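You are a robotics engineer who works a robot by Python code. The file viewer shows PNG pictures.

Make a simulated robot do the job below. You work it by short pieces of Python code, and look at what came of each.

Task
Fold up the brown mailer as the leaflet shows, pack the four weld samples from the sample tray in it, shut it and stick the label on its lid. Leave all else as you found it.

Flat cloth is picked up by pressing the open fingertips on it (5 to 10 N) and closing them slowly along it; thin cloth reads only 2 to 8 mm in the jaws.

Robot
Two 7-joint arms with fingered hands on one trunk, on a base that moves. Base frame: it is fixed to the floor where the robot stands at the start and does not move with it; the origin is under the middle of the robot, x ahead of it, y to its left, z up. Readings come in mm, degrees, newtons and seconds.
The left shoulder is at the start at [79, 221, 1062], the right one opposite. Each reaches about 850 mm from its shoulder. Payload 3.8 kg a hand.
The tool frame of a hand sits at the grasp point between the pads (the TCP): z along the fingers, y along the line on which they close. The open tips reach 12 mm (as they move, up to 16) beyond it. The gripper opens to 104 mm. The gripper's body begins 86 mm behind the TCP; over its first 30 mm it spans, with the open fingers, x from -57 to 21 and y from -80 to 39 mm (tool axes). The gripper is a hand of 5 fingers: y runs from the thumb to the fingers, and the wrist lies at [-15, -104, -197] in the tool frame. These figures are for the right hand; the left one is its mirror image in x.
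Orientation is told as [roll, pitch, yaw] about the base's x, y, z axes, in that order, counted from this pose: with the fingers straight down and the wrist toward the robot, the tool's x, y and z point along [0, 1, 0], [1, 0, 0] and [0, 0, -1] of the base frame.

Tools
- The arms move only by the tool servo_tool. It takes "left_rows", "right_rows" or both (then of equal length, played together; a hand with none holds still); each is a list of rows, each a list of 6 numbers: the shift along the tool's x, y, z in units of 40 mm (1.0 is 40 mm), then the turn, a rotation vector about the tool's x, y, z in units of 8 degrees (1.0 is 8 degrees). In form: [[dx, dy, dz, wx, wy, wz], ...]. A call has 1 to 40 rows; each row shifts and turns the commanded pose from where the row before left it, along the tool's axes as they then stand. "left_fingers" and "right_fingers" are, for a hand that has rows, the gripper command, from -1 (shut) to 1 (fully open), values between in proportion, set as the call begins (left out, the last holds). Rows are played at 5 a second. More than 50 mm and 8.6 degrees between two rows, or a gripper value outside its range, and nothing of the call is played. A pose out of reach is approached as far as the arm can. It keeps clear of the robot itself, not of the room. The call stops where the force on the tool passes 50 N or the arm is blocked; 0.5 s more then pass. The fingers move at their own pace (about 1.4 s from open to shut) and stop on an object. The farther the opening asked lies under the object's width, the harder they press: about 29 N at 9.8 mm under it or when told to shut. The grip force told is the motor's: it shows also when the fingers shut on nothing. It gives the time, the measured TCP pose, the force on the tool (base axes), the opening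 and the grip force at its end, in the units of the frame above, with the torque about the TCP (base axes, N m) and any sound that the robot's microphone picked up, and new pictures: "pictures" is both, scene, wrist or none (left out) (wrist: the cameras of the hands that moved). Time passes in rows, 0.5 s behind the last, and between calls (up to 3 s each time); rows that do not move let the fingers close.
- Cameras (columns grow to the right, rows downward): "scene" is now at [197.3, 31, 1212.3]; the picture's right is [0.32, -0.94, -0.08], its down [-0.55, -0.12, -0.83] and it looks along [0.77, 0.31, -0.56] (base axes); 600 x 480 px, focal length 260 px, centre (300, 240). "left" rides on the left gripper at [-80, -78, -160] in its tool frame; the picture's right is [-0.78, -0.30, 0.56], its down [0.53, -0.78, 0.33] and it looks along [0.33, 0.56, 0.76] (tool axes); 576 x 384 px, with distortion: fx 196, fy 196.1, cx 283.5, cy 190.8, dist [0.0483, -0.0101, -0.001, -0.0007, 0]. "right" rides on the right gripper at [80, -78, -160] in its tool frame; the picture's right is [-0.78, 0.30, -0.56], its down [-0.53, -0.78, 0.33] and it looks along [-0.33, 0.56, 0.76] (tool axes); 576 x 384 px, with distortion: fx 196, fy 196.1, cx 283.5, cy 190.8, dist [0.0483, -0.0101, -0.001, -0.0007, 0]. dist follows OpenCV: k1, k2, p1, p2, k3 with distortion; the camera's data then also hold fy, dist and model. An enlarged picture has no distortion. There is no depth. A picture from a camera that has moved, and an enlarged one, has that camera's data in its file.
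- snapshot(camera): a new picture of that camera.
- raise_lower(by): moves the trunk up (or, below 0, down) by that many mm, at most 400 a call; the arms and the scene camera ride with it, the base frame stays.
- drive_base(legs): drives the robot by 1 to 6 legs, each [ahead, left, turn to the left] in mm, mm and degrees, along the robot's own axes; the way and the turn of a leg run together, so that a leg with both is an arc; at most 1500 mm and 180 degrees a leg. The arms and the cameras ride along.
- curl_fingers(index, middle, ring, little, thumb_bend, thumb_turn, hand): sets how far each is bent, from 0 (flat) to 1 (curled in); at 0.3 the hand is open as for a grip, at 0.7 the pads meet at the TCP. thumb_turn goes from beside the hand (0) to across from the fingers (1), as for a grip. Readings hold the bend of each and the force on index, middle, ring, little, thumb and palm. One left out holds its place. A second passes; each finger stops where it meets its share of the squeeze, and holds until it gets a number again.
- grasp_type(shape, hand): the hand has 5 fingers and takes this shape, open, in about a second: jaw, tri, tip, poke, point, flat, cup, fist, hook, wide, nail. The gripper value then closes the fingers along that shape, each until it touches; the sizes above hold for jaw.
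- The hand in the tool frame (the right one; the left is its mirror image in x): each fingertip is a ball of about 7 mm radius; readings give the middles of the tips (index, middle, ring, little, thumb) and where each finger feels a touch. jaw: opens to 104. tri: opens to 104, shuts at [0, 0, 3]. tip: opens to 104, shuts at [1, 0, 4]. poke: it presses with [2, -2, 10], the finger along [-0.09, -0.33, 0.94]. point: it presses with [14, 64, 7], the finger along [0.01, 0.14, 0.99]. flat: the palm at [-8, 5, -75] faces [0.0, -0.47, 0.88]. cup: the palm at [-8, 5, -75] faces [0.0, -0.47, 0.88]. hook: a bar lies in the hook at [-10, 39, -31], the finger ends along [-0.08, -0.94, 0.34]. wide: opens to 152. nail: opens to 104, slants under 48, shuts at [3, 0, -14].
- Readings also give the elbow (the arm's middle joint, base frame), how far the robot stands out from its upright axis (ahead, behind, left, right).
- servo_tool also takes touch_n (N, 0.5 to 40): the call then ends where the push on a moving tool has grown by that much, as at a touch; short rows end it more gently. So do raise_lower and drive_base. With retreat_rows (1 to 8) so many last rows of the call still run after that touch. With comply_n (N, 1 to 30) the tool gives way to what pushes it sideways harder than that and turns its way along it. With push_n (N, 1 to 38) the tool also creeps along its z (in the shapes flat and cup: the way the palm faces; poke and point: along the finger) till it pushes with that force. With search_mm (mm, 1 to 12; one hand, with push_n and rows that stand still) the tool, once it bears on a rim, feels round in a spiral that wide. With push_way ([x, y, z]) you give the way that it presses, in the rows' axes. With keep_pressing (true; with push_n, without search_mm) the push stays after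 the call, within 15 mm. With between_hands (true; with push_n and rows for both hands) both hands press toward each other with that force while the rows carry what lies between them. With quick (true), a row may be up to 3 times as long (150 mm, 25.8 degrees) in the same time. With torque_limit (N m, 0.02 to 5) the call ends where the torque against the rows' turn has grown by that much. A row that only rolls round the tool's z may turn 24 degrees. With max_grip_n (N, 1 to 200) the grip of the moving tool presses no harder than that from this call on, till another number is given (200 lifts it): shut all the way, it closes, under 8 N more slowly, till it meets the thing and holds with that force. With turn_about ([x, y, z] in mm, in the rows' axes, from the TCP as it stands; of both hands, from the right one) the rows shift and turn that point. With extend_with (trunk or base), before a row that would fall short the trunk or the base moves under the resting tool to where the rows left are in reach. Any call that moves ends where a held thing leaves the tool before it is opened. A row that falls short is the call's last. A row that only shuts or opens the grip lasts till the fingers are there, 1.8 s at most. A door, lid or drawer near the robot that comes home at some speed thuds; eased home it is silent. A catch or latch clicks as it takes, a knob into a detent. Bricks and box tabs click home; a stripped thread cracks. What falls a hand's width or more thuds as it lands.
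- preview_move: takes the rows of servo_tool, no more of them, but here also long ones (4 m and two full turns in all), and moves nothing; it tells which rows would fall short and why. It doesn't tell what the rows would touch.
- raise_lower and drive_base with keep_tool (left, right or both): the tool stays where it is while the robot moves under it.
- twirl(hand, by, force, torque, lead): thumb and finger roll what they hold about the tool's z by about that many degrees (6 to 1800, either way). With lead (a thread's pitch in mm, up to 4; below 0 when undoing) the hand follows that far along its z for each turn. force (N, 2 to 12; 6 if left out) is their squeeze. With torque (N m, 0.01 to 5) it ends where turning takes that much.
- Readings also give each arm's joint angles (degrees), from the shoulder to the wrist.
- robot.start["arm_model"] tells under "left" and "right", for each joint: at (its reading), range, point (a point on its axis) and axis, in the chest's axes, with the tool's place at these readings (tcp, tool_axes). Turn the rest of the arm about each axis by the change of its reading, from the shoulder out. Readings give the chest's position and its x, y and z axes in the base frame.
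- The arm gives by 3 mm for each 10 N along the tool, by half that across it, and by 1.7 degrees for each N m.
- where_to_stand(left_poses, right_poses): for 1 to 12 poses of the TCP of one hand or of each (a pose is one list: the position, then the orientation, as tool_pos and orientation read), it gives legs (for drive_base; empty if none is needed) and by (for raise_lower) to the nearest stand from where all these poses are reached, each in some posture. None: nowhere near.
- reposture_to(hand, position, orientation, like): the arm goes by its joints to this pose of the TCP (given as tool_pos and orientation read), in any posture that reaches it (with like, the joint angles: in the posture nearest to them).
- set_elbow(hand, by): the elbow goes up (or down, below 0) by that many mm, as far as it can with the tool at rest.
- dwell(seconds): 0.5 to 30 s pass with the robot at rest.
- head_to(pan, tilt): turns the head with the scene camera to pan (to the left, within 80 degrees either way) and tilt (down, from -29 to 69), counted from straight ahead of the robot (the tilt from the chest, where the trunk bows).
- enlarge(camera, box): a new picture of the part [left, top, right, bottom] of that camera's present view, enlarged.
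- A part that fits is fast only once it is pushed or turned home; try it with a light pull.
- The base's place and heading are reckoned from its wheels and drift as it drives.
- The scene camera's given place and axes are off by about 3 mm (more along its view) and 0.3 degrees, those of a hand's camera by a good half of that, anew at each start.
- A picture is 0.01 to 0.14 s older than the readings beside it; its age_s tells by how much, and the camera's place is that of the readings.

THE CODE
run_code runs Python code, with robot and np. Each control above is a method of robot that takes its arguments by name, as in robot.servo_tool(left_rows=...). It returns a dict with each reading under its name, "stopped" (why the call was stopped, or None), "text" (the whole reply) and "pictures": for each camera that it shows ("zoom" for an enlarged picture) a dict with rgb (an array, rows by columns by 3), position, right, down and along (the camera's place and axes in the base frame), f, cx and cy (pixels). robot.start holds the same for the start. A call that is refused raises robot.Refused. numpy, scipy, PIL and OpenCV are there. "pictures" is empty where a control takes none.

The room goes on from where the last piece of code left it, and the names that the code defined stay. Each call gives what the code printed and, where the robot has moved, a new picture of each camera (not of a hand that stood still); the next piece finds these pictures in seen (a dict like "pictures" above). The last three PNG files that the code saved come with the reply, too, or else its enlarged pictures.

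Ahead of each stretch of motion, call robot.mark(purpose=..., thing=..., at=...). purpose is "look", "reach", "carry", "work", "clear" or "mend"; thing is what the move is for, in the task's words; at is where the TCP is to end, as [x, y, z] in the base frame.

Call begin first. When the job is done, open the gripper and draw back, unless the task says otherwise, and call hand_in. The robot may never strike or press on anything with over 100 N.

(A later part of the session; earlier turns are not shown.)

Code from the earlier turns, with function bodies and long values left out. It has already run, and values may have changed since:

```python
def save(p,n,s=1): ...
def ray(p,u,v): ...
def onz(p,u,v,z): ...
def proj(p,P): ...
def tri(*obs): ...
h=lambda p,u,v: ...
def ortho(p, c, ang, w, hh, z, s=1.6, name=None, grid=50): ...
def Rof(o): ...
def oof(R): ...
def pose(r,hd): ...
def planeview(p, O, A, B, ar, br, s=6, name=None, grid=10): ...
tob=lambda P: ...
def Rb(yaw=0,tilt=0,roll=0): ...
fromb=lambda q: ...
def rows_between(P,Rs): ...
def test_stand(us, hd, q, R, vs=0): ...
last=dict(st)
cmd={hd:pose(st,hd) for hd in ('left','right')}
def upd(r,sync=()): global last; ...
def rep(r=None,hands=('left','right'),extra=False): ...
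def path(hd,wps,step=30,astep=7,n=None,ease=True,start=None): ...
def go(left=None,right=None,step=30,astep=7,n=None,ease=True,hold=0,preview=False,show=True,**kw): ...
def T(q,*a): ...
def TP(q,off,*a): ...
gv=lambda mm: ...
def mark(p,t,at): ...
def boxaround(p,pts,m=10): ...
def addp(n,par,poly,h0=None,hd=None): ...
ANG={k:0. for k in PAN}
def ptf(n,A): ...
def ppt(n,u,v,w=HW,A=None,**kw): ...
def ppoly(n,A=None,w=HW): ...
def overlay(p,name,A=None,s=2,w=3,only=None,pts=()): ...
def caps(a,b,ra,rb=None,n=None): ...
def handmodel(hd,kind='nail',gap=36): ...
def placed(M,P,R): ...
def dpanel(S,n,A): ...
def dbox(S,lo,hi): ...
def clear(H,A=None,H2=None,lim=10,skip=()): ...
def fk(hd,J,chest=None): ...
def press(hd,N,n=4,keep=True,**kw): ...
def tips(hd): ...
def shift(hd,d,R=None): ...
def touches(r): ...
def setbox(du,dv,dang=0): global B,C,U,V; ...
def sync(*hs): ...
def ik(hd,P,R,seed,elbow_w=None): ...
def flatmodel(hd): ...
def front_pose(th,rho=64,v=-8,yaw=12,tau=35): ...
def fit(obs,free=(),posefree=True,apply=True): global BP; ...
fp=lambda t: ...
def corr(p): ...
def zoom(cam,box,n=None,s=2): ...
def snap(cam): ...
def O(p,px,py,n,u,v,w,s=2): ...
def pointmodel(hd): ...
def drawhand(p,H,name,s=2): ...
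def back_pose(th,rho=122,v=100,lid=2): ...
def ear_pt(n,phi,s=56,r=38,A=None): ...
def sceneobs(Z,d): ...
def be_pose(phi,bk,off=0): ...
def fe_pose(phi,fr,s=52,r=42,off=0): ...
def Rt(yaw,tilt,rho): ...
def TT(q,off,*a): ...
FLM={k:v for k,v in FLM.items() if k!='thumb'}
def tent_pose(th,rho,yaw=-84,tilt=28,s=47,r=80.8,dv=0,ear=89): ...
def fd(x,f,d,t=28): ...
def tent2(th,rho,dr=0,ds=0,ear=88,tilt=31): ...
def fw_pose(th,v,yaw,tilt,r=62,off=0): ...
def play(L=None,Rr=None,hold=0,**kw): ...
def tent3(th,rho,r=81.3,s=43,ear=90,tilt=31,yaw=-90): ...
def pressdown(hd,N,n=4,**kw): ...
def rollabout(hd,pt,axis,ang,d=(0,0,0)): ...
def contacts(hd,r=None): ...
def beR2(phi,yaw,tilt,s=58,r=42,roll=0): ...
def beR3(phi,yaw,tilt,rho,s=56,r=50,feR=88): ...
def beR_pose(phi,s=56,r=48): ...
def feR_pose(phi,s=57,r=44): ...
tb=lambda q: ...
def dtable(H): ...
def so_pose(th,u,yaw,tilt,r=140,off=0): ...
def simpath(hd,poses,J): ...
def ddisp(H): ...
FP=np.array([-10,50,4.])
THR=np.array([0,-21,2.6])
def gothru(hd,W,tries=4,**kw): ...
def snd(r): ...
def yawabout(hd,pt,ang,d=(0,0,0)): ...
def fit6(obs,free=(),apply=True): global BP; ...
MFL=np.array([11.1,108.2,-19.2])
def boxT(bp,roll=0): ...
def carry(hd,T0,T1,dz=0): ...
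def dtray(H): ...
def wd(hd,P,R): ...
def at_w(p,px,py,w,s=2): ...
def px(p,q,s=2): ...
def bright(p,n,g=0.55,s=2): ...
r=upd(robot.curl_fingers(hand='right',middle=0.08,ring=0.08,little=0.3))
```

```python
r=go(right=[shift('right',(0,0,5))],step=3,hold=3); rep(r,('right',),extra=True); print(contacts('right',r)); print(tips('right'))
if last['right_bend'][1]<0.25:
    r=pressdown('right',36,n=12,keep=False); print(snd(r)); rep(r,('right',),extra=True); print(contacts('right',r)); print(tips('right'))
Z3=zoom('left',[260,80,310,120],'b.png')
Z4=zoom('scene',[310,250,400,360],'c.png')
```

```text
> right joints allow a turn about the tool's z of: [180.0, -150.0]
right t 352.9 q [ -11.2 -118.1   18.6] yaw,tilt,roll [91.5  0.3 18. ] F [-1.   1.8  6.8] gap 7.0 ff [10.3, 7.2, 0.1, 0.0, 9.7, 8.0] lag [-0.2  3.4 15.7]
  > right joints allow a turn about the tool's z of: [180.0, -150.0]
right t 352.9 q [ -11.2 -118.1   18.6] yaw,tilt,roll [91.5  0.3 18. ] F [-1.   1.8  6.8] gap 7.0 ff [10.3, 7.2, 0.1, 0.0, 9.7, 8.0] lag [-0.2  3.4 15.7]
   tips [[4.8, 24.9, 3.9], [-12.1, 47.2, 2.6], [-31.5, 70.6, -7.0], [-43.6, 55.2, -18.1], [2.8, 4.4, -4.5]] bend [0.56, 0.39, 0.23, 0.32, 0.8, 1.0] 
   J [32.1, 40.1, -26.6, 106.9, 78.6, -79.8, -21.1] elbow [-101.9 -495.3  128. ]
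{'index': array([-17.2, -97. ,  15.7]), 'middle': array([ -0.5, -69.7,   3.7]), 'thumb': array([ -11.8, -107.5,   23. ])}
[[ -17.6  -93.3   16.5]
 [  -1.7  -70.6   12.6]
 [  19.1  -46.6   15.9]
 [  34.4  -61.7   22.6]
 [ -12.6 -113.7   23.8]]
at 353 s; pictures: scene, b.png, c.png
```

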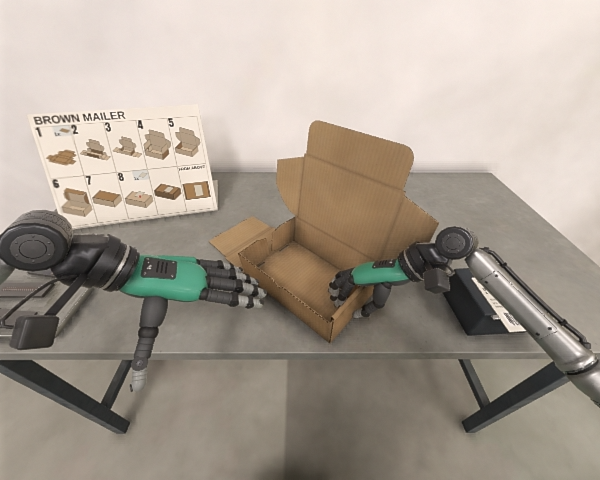

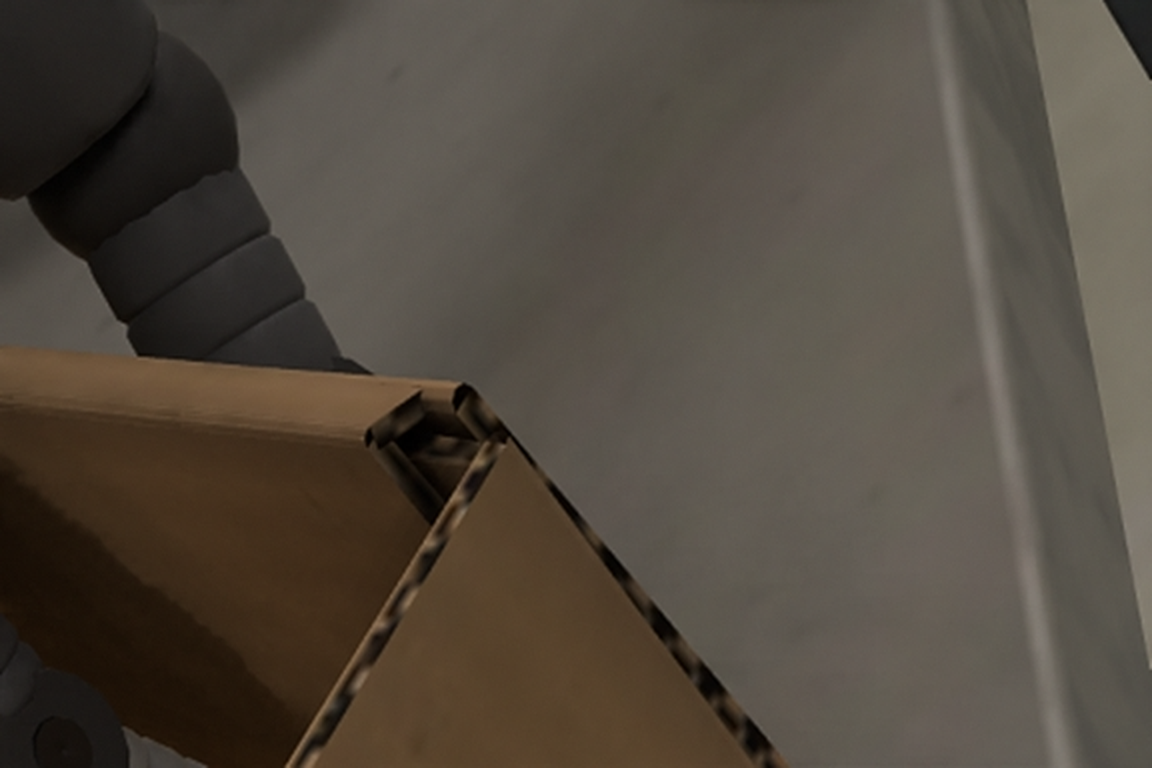

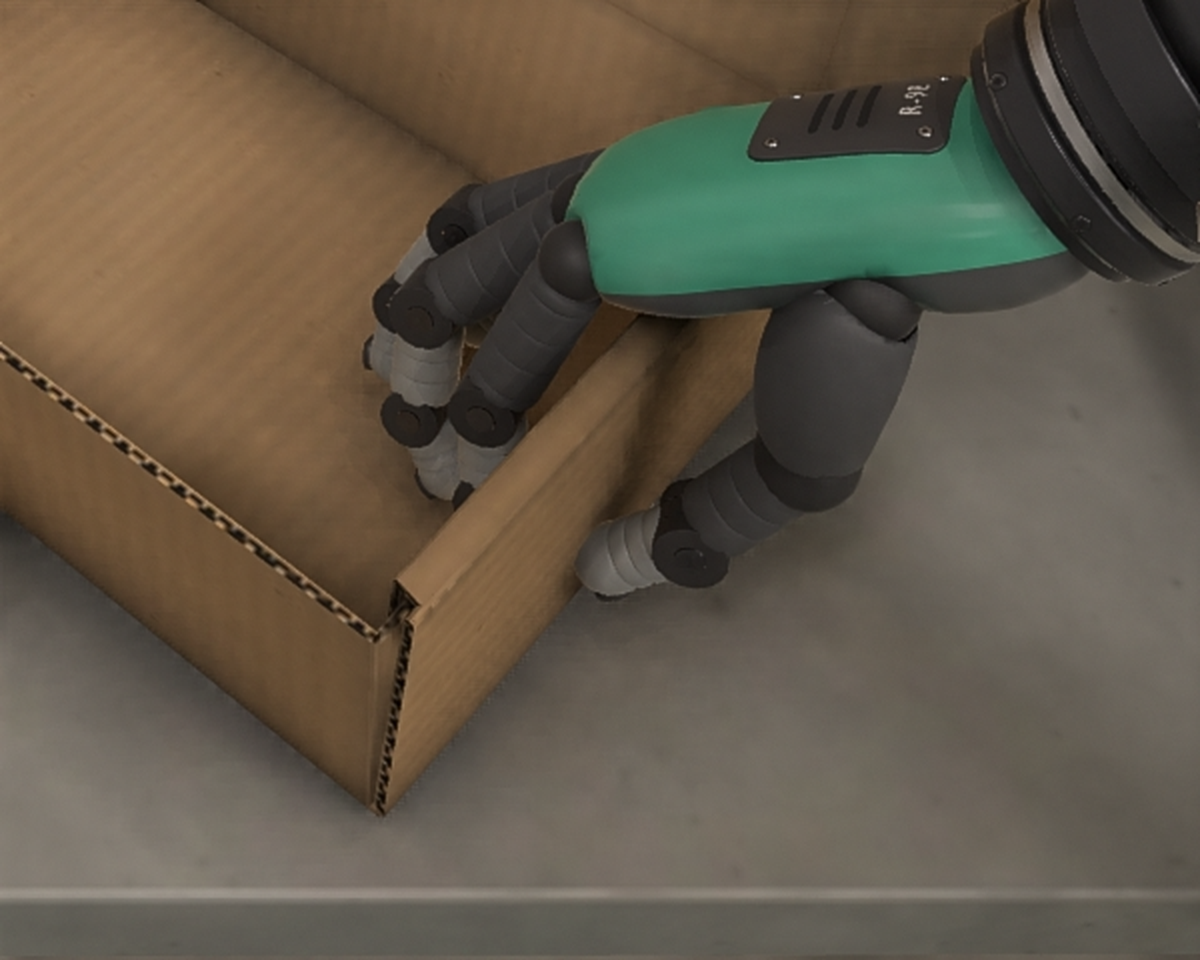

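```python
r=upd(robot.curl_fingers(hand='right',middle=0.03,ring=0.03)); rep(r,('right',),extra=True); print(snd(r)); print(contacts('right',r)); print(tips('right'))
if tips('right')[1][2]>17:
    r=pressdown('right',36,n=12,keep=False); print(snd(r)); rep(r,('right',),extra=True); print(contacts('right',r)); print(tips('right'))
Z3=zoom('left',[260,80,310,120],'b.png')
Z4=zoom('scene',[310,250,400,360],'c.png')
```

```text
right t 354.0 q [ -11.  -118.1   18.4] yaw,tilt,roll [91.5  0.1 17.9] F [-0.5  1.2  6.1] gap 6.9 ff [10.1, 0.0, 0.1, 0.0, 11.8, 8.9] lag [-0.4  3.4 15.9]
   tips [[4.8, 24.9, 3.9], [-11.6, 88.6, -8.0], [-32.2, 92.7, -19.1], [-42.6, 56.8, -19.1], [2.8, 4.4, -4.5]] bend [0.57, 0.13, 0.05, 0.3, 0.82, 1.0] 
   J [32.3, 40.1, -26.7, 106.8, 78.4, -79.9, -20.9] elbow [ -99.  -494.8  124.6]
[]
{'index': array([-19.1, -98.7,  16.1]), 'thumb': array([ -11.6, -109. ,   22.7])}
[[ -17.4  -93.3   16.2]
 [   0.2  -29.2   22.6]
 [  23.1  -24.5   26.8]
 [  33.9  -60.1   23.6]
 [ -12.4 -113.7   23.6]]
  > right joints allow a turn about the tool's z of: [180.0, -150.0]
right t 356.6 q [ -10.2 -117.9   13. ] yaw,tilt,roll [91.7  0.9 16.3] F [-1.9 -2.2 36.7] gap 6.1 ff [9.7, 0.0, 0.0, 0.1, 17.6, 22.8] lag [0. 0. 0.]
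[]
  > right joints allow a turn about the tool's z of: [180.0, -150.0]
right t 356.6 q [ -10.2 -117.9   13. ] yaw,tilt,roll [91.7  0.9 16.3] F [-1.9 -2.2 36.7] gap 6.1 ff [9.7, 0.0, 0.0, 0.1, 17.6, 22.8] lag [0. 0. 0.]
   tips [[5.4, 24.2, 4.2], [-12.4, 100.9, -14.6], [-32.9, 93.9, -19.6], [-43.4, 57.3, -18.6], [3.5, 4.5, -3.7]] bend [0.58, 0.04, 0.03, 0.3, 0.78, 0.87] 
   J [31.6, 40.1, -26.8, 106.8, 77.5, -78.3, -22.5] elbow [-102.3 -497.3  125.7]
{'index': array([-17.8, -98.8,  10.9]), 'thumb': array([ -11.7, -110.5,   18.8])}
[[ -17.3  -93.9   10.9]
 [   2.8  -16.8   25.1]
 [  24.1  -23.1   24.1]
 [  35.   -59.4   19.6]
 [ -12.7 -113.6   17.6]]
at 357 s; pictures: scene, right, b.png, c.png
```

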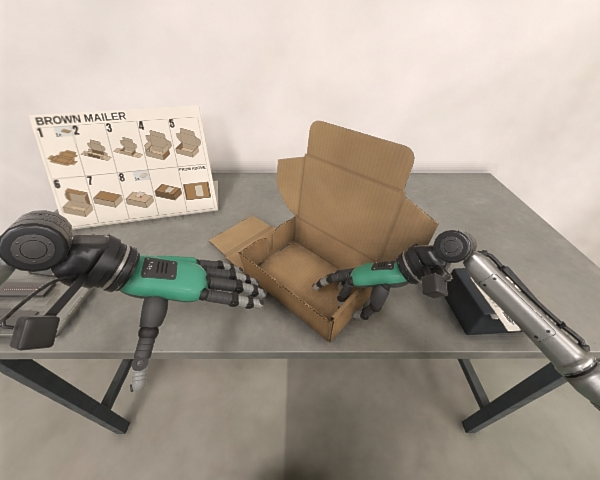

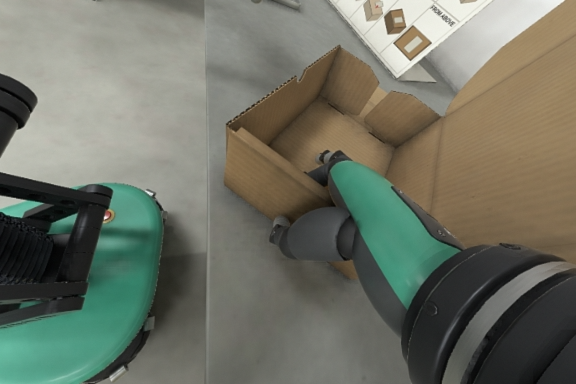

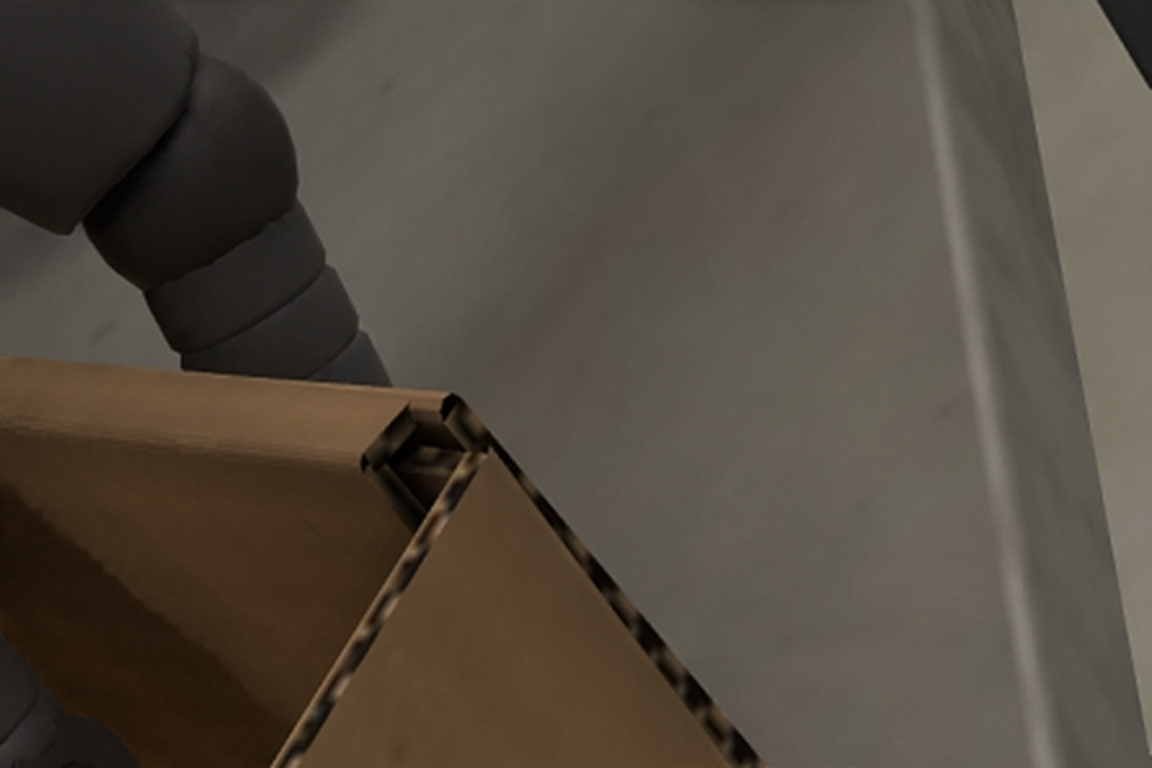

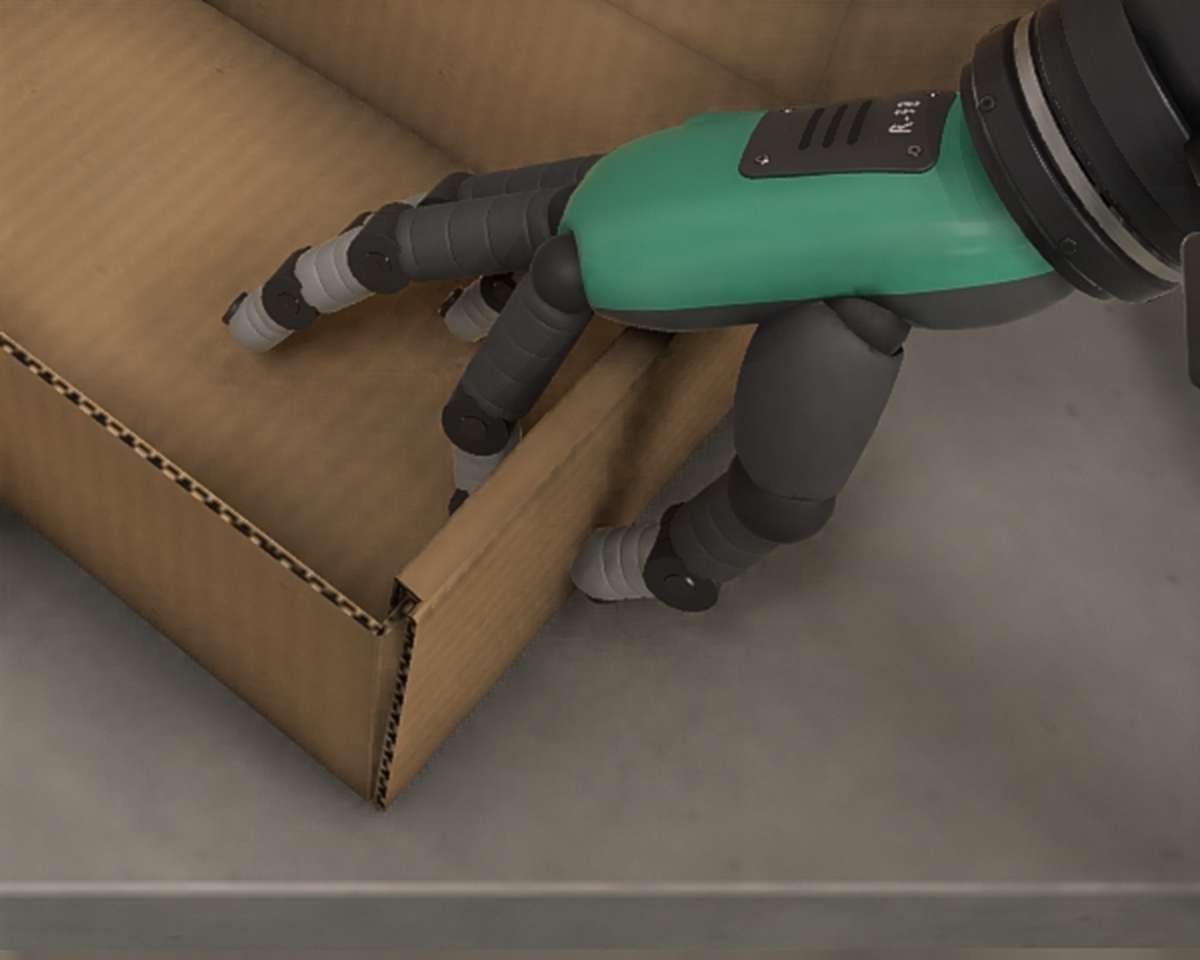

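```python
r=upd(robot.curl_fingers(hand='right',index=0.5,thumb_bend=0.72)); rep(r,('right',),extra=True); print(snd(r)); print(contacts('right',r)); print(tips('right'))
Z3=zoom('left',[260,80,310,120],'b.png')
Z4=zoom('scene',[310,250,400,360],'c.png')
```

```text
> heard: click, click
right t 357.9 q [  -9.3 -115.9   12.4] yaw,tilt,roll [91.5  1.  15.7] F [ 1.5  1.4 31.6] gap 17.2 ff [4.4, 0.0, 0.1, 0.1, 4.2, 28.9] lag [-0.9 -2.   0.6]
   tips [[5.8, 31.1, 3.4], [-12.5, 101.7, -15.2], [-32.9, 93.9, -19.6], [-45.8, 53.6, -16.8], [-0.1, -0.6, -1.6]] bend [0.52, 0.03, 0.03, 0.33, 0.74, 1.0] 
   J [31.4, 40.2, -26.9, 107.1, 76.8, -77.7, -22.5] elbow [-102.1 -495.5  126.2]
['heard: click, click']
{'index': array([-13.6, -83.6,   2.9]), 'thumb': array([  -8.4, -110.1,   14.1])}
[[ -16.6  -85.    11.2]
 [   4.2  -14.1   25.4]
 [  25.2  -21.3   24. ]
 [  37.9  -61.2   17.1]
 [  -8.8 -116.5   13.9]]
at 358 s; pictures: scene, right, b.png, c.png
```

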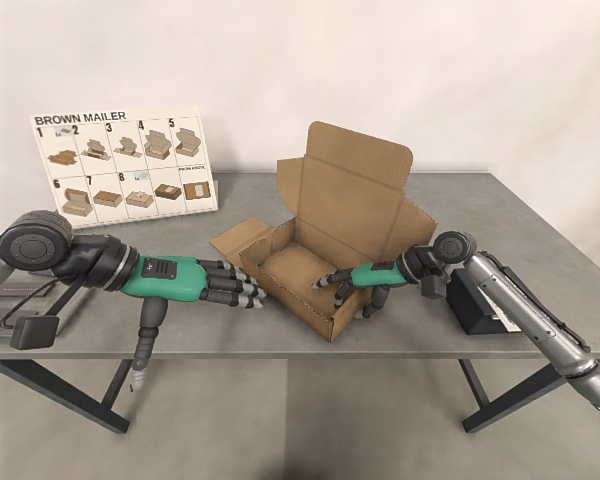

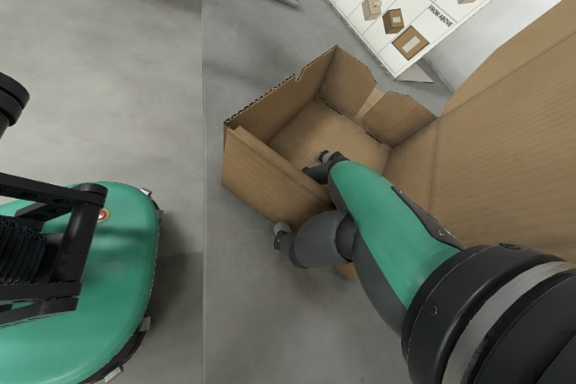

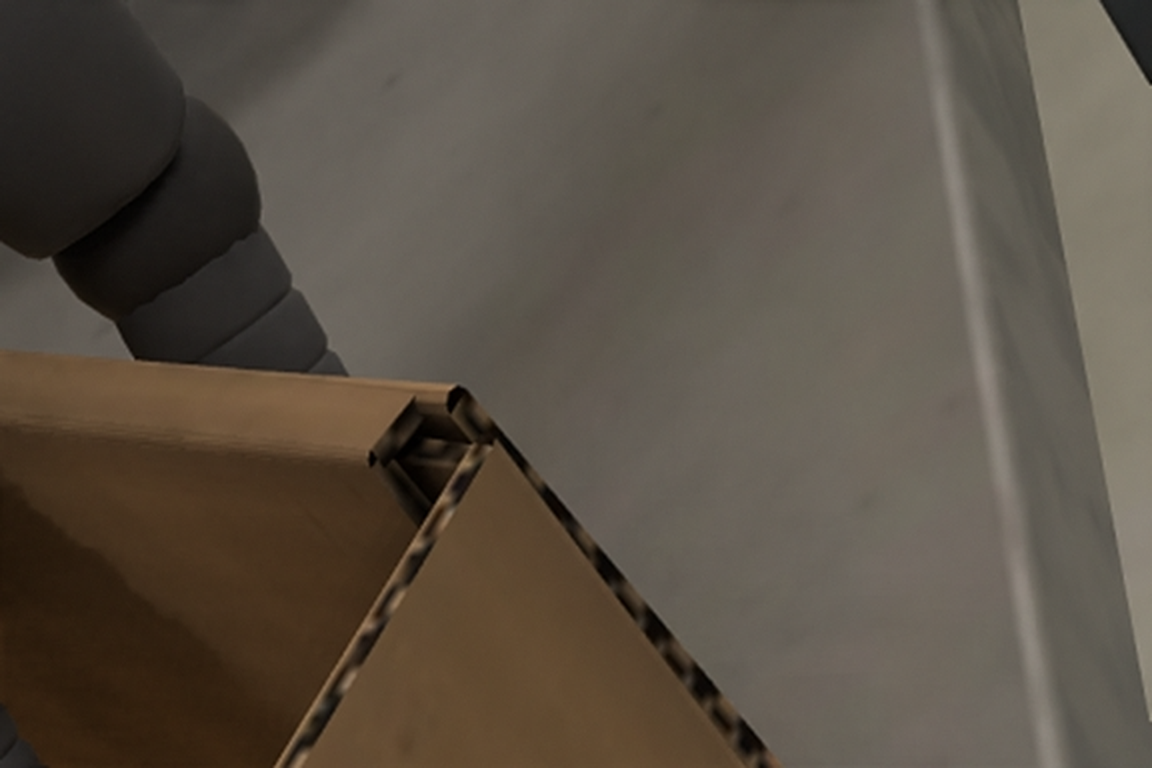

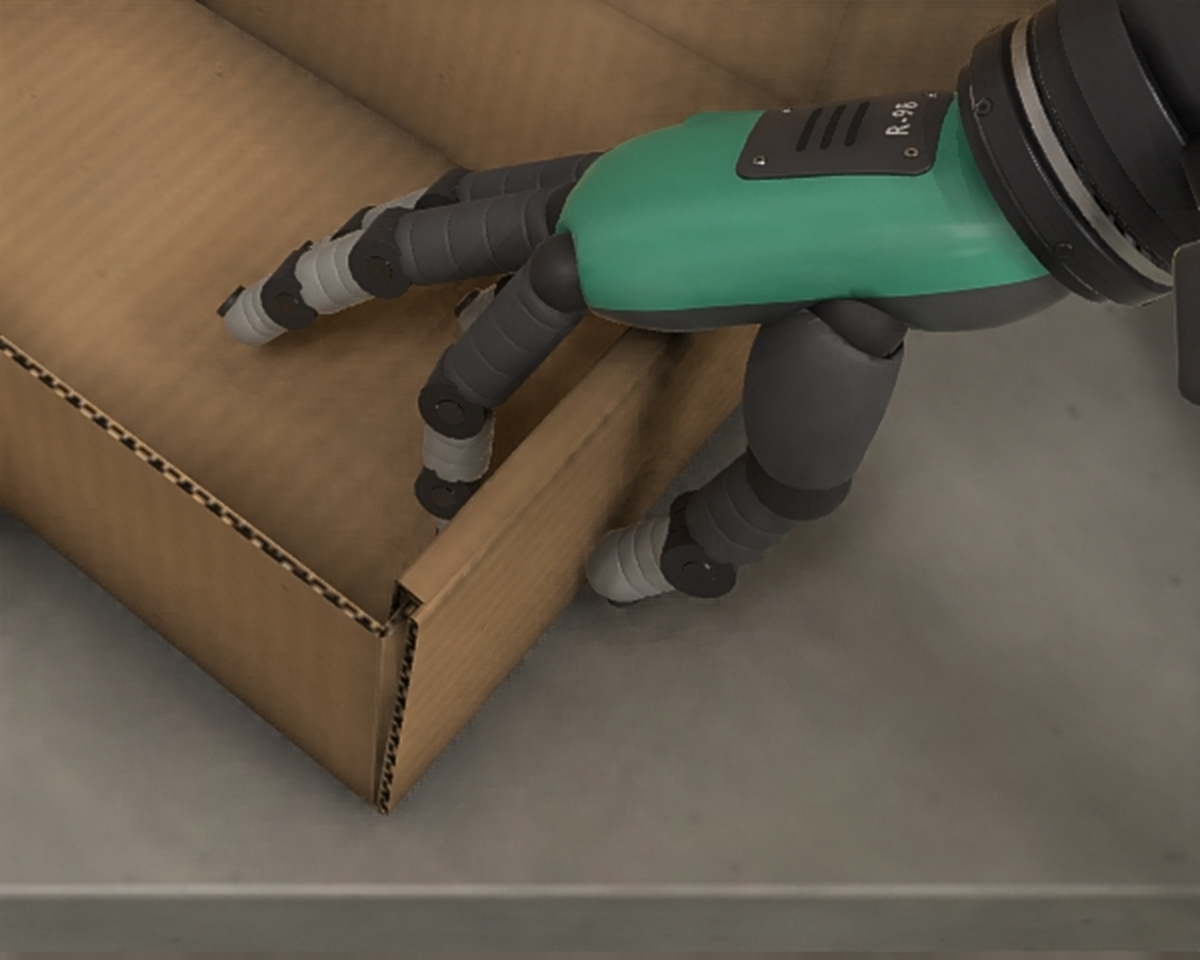

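```python
mark('clear','right side wall of the mailer',shift('right',(0,0,25))[0])
r=upd(robot.curl_fingers(hand='right',index=0.47,thumb_bend=0.58)); print(snd(r),contacts('right',r))
r=go(right=[shift('right',(0,0,36))],step=7,hold=1); print(snd(r)); sync('right'); rep(r,('right',),extra=True); print(tips('right'))
Z3=zoom('left',[225,70,325,150],'b.png')
Z4=zoom('scene',[200,110,440,350],'c.png')
Z1=zoom('right',[180,40,420,300],'a.png')
```

```text
[] {'index': array([-14.8, -73.6,   3.2]), 'thumb': array([  -3. , -139.7,    0.5])}
STOPPED stopped in row 5 (right hand): the held thing left the tool; the commanded pose is now the measured one
  > right joints allow a turn about the tool's z of: [180.0, -150.0]
  > stopped in row 5 (right hand): the held thing left the tool; the commanded pose is now the measured one
right t 360.6 q [  -9.4 -119.1   15.9] yaw,tilt,roll [91.7 -0.2 16.9] F [-1.5  0.3  1.3] gap 47.0 ff [0.0, 0.0, 0.0, 0.0, 0.1, 1.3] lag [0. 0. 0.]
[]
STOPPED stopped in row 5 (right hand): the held thing left the tool; the commanded pose is now the measured one
  > right joints allow a turn about the tool's z of: [180.0, -150.0]
  > stopped in row 5 (right hand): the held thing left the tool; the commanded pose is now the measured one
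right t 360.6 q [  -9.4 -119.1   15.9] yaw,tilt,roll [91.7 -0.2 16.9] F [-1.5  0.3  1.3] gap 47.0 ff [0.0, 0.0, 0.0, 0.0, 0.1, 1.3] lag [0. 0. 0.]
   tips [[6.1, 38.3, 3.9], [-10.6, 101.9, -14.9], [-32.9, 93.9, -19.6], [-43.8, 57.2, -18.7], [-3.1, -24.2, 2.1]] bend [0.46, 0.03, 0.03, 0.3, 0.41, 1.0] 
   J [32.2, 40.3, -27.0, 107.2, 77.4, -79.4, -21.3] elbow [ -99.2 -496.6  130.8]
[[ -17.5  -81.    13.8]
 [   2.1  -16.8   26.7]
 [  25.   -24.1   24.8]
 [  36.3  -60.5   20.9]
 [  -6.3 -143.3   13.1]]
at 361 s; pictures: scene, right, b.png, c.png, a.png
```

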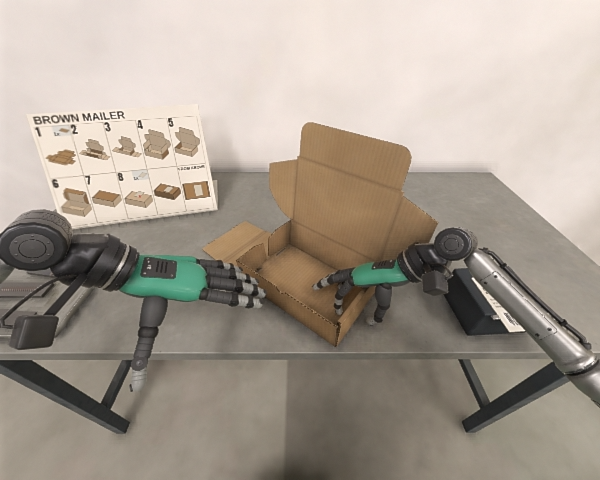

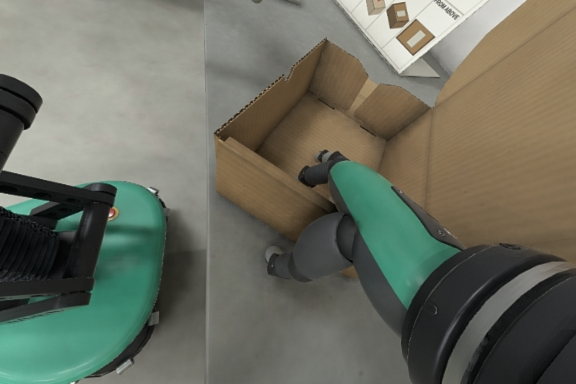

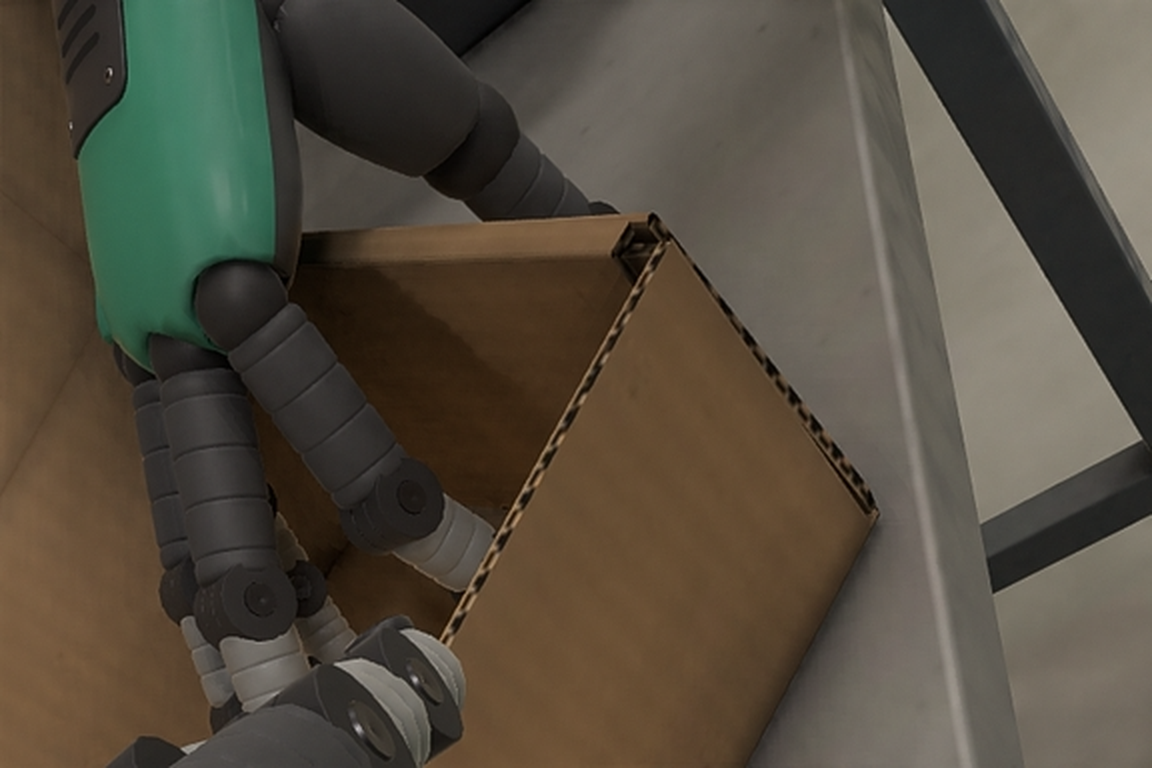

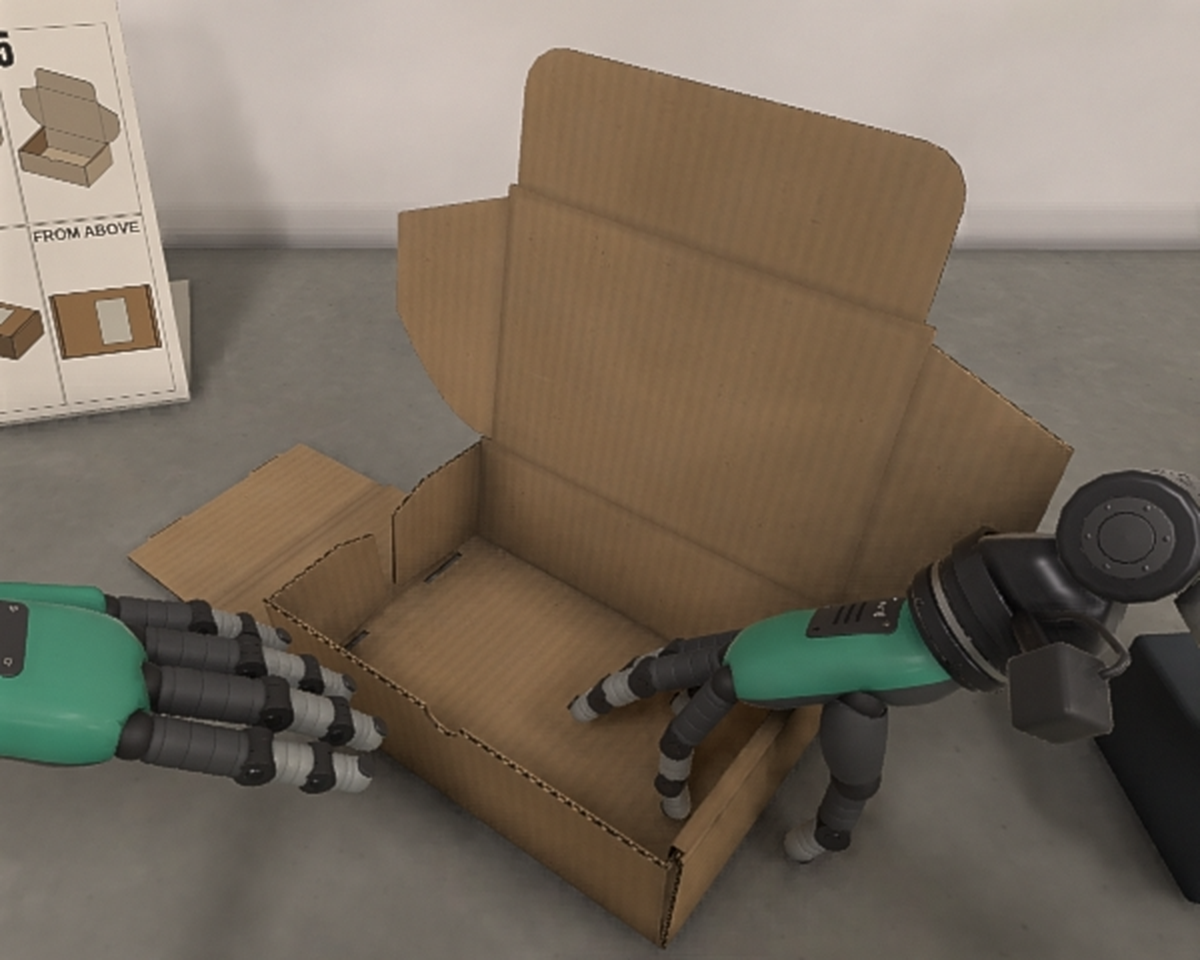

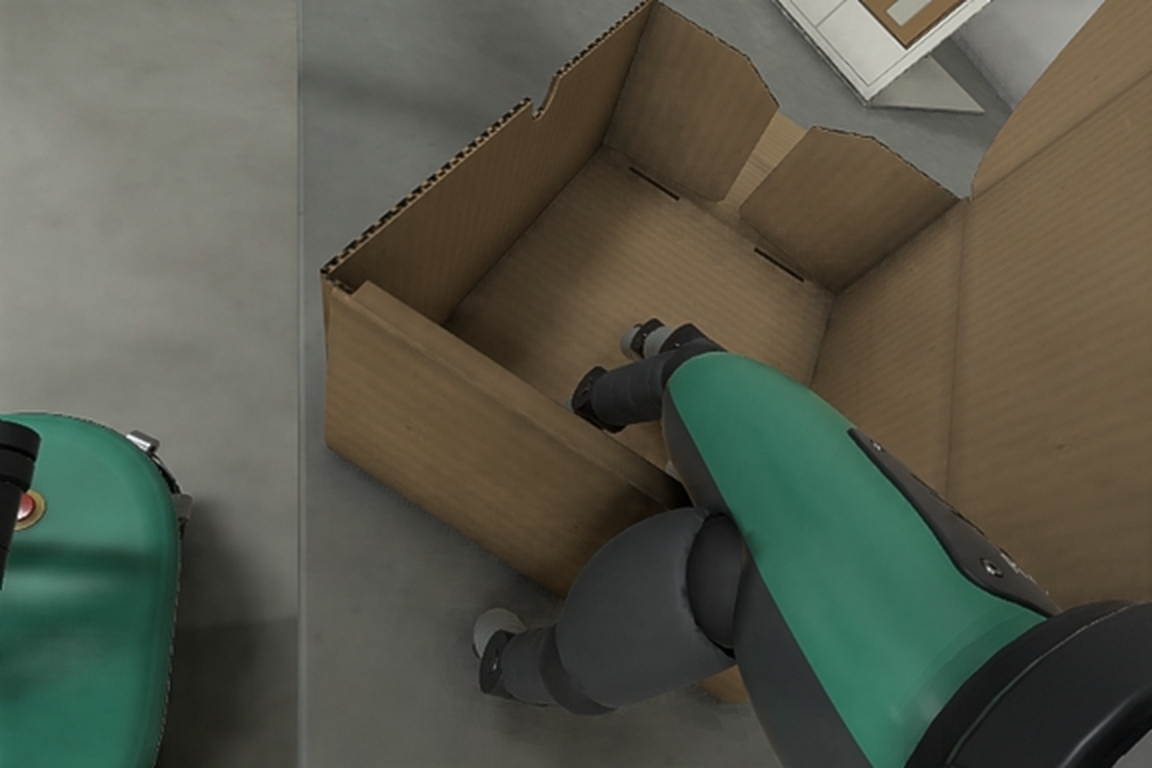

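```python
ANG.update(srR=90,siR=90,soR=90)
obs=[(Z4,301,445,2,'siL',76.5,286,3),(Z4,129,557,2,'siL',-76.5,286,1.5),(Z4,476,536,2,'base',79,120.5,3),(Z4,511,184,2,'lid',316.3,113.2,3),(Z4,936,327,2,'lid',316.3,-113.2,3),
(Z4,665,948,2,'soR',-81.4,-124.6,0),(Z4,264,599,2,'front',-158.4,122.1,1.5),(Z4,670,866,2,'front',-158.4,-122.1,1.5),
(Z1,328,446,2,'soR',-81.4,-124.6,0),(Z1,323,271,2,'front',-158.4,-122.1,1.5),(Z1,368,280,2,'srR',-78.4,-210,0),(Z1,835,293,2,'base',79,120.5,3),(Z1,604,144,2,'base',-79,120.5,3),
(Z1,779,105,2,'feL',-140,198.6,1.5),(Z1,812,128,2,'beL',140,198.6,1.5),(Z4,374,535,2,'feL',-140,198.6,1.5),(Z4,393,514,2,'beL',140,198.6,1.5)]
BP=[-45,-20,-38]
fit6(obs,free=('front','back','soR','lid','feL','beL'),apply=False)
fit(obs,free=('front','back','soR','lid','feL','beL'))
rep(); print(tips('right'))
print(FP,THR)
```

```text
pose [-49.4 -25.7 -38.1] lift,rollU,pitchV [1.1 0.  0.4] {'front': np.float64(84.1), 'back': np.float64(84.9), 'soR': np.float64(88.3), 'lid': np.float64(-2.4), 'feL': np.float64(91.3), 'beL': np.float64(88.3)} res [2.2 1.9 1.4 0.8 1.2 1.1 0.6 0.6 0.1 0.8 0.2 2.3 1.5 0.9 1.  0.5 0.4]
pose [-48.8 -25.3 -38.2] {'front': np.float64(84.5), 'back': np.float64(84.5), 'soR': np.float64(88.7), 'lid': np.float64(-2.7), 'feL': np.float64(90.7), 'beL': np.float64(88.4)} res [2.3 1.7 1.2 0.9 1.6 0.3 0.3 1.4 0.6 0.8 0.  2.4 2.6 1.4 0.6 0.6 0.2]
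STOPPED stopped in row 5 (right hand): the held thing left the tool; the commanded pose is now the measured one
  > right joints allow a turn about the tool's z of: [180.0, -150.0]
  > stopped in row 5 (right hand): the held thing left the tool; the commanded pose is now the measured one
left t 360.6 q [-230.6   48.2   99. ] yaw,tilt,roll [-36.    2.3   0. ] F [ 0.  -0.1  0. ] gap 159.1 ff [0.0, 0.0, 0.0, 0.0, 0.1, 0.1] lag [ 0.3  0.5 -1.9]
right t 360.6 q [  -7.9 -129.9   15.9] yaw,tilt,roll [99.6 -0.2 16.9] F [-1.5  0.1  1.3] gap 47.0 ff [0.0, 0.0, 0.0, 0.0, 0.1, 1.3] lag [0. 0. 0.]
[[ -21.1  -93.3   13.8]
 [ -10.6  -26.9   26.7]
 [  13.1  -31.    24.8]
 [  29.2  -65.5   20.9]
 [  -1.5 -153.3   13.1]]
[-10.  50.   4.] [  0.  -21.    2.6]
at 361 s; pictures: none, as the robot has not moved
```

```python
W=[T((-9,-128,26),98,0,13),T((-10,-122,40),90,0,0)]
mark('reach','right side wall of the mailer',W[-1][0])
r=gothru('right',W,step=10,astep=6,max_grip_n=20)
r=upd(robot.curl_fingers(hand='right',index=0.5,middle=0.55,ring=0.45,little=0.45,thumb_bend=0.52)); rep(r,('right',),extra=True)
r=upd(robot.curl_fingers(hand='right',index=0.73,middle=0.7,thumb_bend=0.73)); rep(r,('right',),extra=True); print(contacts('right',r))
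Z4=zoom('scene',[200,110,440,350],'c.png')
```

```text
> right joints allow a turn about the tool's z of: [80.0, -190.0]
right t 362.6 q [ -10.1 -121.8   37.6] yaw,tilt,roll [89.8  0.2 -0. ] F [-0.4  0.4 -0.9] gap 46.3 ff [0.0, 0.0, 0.0, 0.1, 0.1, 0.0] lag [ 0.1 -0.2  2.4]
right t 364.5 q [ -11.8 -121.9   39. ] yaw,tilt,roll [89.8  0.2 -0. ] F [ 0.1  1.6 -1.3] gap 48.9 ff [0.0, 0.0, 0.1, 0.0, 0.0, 0.1] lag [ 1.8 -0.1  1. ]
   tips [[6.7, 33.6, 4.3], [-11.1, 36.6, 8.9], [-28.4, 42.0, 1.0], [-41.9, 41.0, -11.6], [-1.6, -30.8, 2.0]] bend [0.5, 0.45, 0.44, 0.45, 0.52, 1.0] 
   J [29.3, 43.8, -29.0, 124.0, 55.4, -74.5, -4.9] elbow [ -49.3 -534.6  130.8]
right t 365.8 q [ -11.9 -121.6   39.1] yaw,tilt,roll [89.9  0.3  0. ] F [-0.3  0.6  1.5] gap 5.4 ff [5.5, 5.8, 0.0, 0.0, 10.6, 0.0] lag [ 1.9 -0.4  0.9]
   tips [[8.3, 18.0, 4.9], [-12.2, 18.0, 7.2], [-28.5, 39.6, 0.0], [-41.9, 41.0, -11.6], [2.1, -2.1, 1.2]] bend [0.61, 0.6, 0.45, 0.45, 0.76, 1.0] 
   J [29.3, 43.8, -29.0, 124.0, 55.5, -74.4, -5.0] elbow [ -49.9 -534.6  131.2]
{'index': array([ -19.6, -108.2,   34.5]), 'middle': array([   0.2, -108.4,   32.9]), 'thumb': array([ -13.3, -117.5,   37.9])}
at 366 s; pictures: scene, right, c.png
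```

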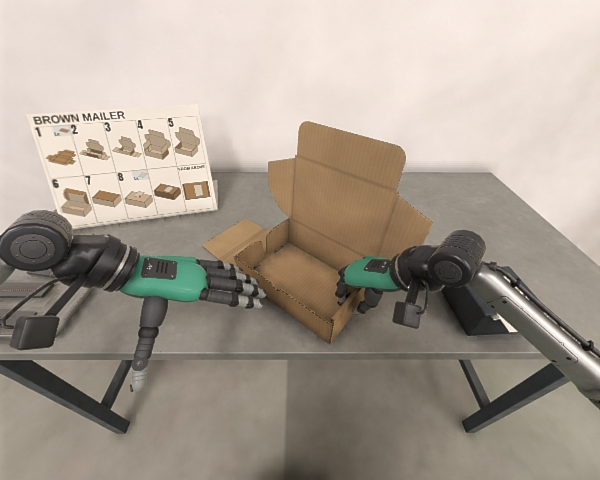

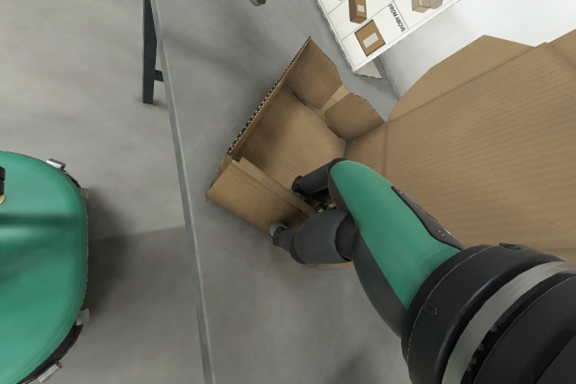

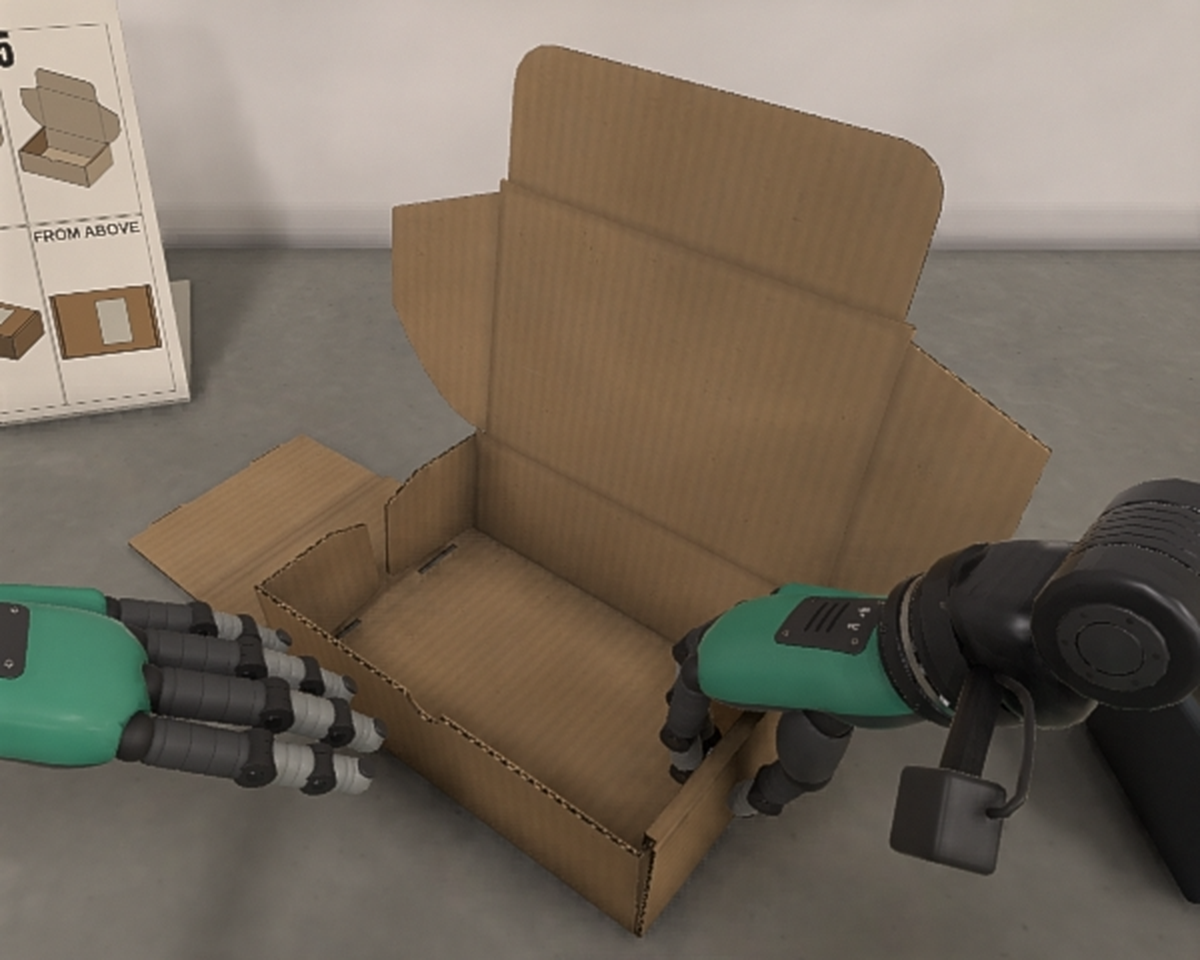

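```python
obs=[(Z4,304,436,2,'siL',76.5,286,3),(Z4,129,542,2,'siL',-76.5,286,1.5),(Z4,472,529,2,'base',79,120.5,3),(Z4,503,180,2,'lid',316.3,113.2,3),(Z4,915,325,2,'lid',316.3,-113.2,3),(Z4,640,936,2,'soR',-81.4,-124.6,0),(Z4,256,586,2,'front',-158.4,122.1,1.5)]
fit6(obs,apply=False); fit(obs)
BP0=list(BP); T0=boxT(BP0)
BP1=[-92,-10,0]
def bpi(s): return [BP0[k]+(BP1[k]-BP0[k])*s for k in range(3)]
WR=[carry('right',T0,boxT(bpi(s),rl),dz) for s,rl,dz in ((0.15,1,1),(0.5,3,1),(0.85,5.5,0),(1,6.5,-1))]
BP=list(BP1); setbox(*BP); sync('left'); print(tips('left')[1])
WL=[TP((-55,200,140),MFL,-74,6),TP((-40,290,110),MFL,-72,10),TP((-22,325,60),MFL,-70,12),TP((-15,318,30),MFL,-70,12)]
go(left=WL,right=WR,preview=True)
N=18
PL_,RL_=path('left',WL,n=N); PR_,RR_=path('right',WR,n=N)
def boxfrom(hd,P,R,P0,R0,T0):
    M=R@R0.T; return (M@T0[0],P+M@(T0[1]-P0))
for i in range(N+1):
    Bm,Cm=boxfrom('right',PR_[i],RR_[i],*cmd['right'],T0)
    H={k:np.c_[(PL_[i]+v[:,:3]@RL_[i].T-Cm)@Bm,v[:,3]] for k,v in FLM.items()}
    print(i,[c for c in clear(H,lim=20) if c[2] not in('table','dispenser')][:3],end='; ')
```

```text
pose [-41.4 -18.  -39.9] lift,rollU,pitchV [-1.1 -0.2  0. ] {} res [1.4 2.  0.8 1.8 1.4 0.4 0.6]
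pose [-42.5 -18.1 -39.8] {} res [2.5 2.1 1.  2.3 0.1 1.1 0.8]
[-67.9  67.4 119.2]
12 rows: every row is in reach
left fingertips at the last pose, as now bent (base frame): [[491.0, 629.0, 835.0], [516.0, 633.0, 830.0], [530.0, 652.0, 833.0], [536.0, 684.0, 842.0], [341.0, 715.0, 830.0]]
right fingertips at the last pose, as now bent (base frame): [[602.0, 204.0, 833.0], [621.0, 209.0, 831.0], [632.0, 233.0, 841.0], [646.0, 236.0, 853.0], [612.0, 186.0, 835.0]]
0 []; 1 []; 2 []; 3 []; 4 []; 5 []; 6 []; 7 []; 8 []; 9 []; 10 []; 11 []; 12 []; 13 []; 14 []; 15 []; 16 []; 17 []; 18 [];
at 366 s; pictures: scene
```

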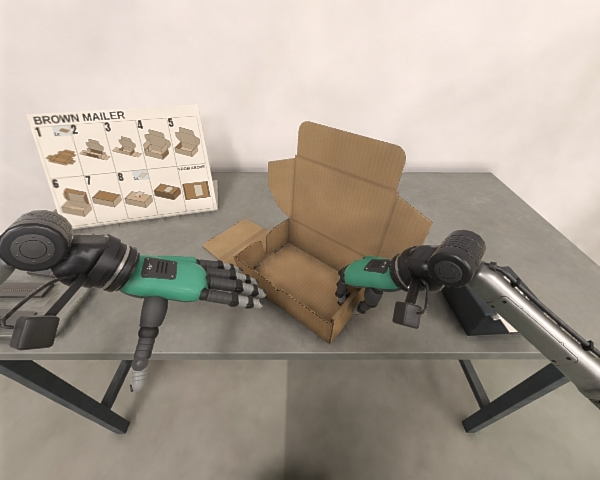

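```python
mark('carry','mailer',WR[-1][0])
r=go(left=WL,right=WR,n=18); print(snd(r),contacts('right',r)); print(tips('left'))
Z4=zoom('scene',[110,120,410,360],'c.png')
Z3=zoom('left',[140,0,380,240],'b.png')
```

```text
> left joints allow a turn about the tool's z of: [110.0, -220.0]
  > right joints allow a turn about the tool's z of: [130.0, -130.0]
left t 369.8 q [-59.6 408.3 -10.5] yaw,tilt,roll [-70.2  12.1  -0.2] F [-1.  -0.2  0.8] gap 159.1 ff [0.0, 0.0, 0.0, 0.1, 0.0, 0.1] lag [-0.6  1.6 -0.8]
right t 369.8 q [  -7.8 -135.9   38.1] yaw,tilt,roll [91.5  6.8 -0.1] F [ 0.4 -1.2  2.7] gap 8.3 ff [9.2, 3.7, 0.0, 0.1, 13.9, 0.1] lag [ 1.  -0.4 -0. ]
[] {'index': array([ -16.7, -119.7,   34.9]), 'middle': array([   1.9, -126.4,   33.8]), 'thumb': array([  -5.4, -134. ,   35.8])}
[[ -40.1  319.    35.3]
 [ -15.7  318.6   29.6]
 [   2.4  334.2   33.3]
 [  14.   364.1   41.9]
 [-171.   434.3   29.9]]
at 370 s; pictures: scene, right, left, c.png, b.png
```

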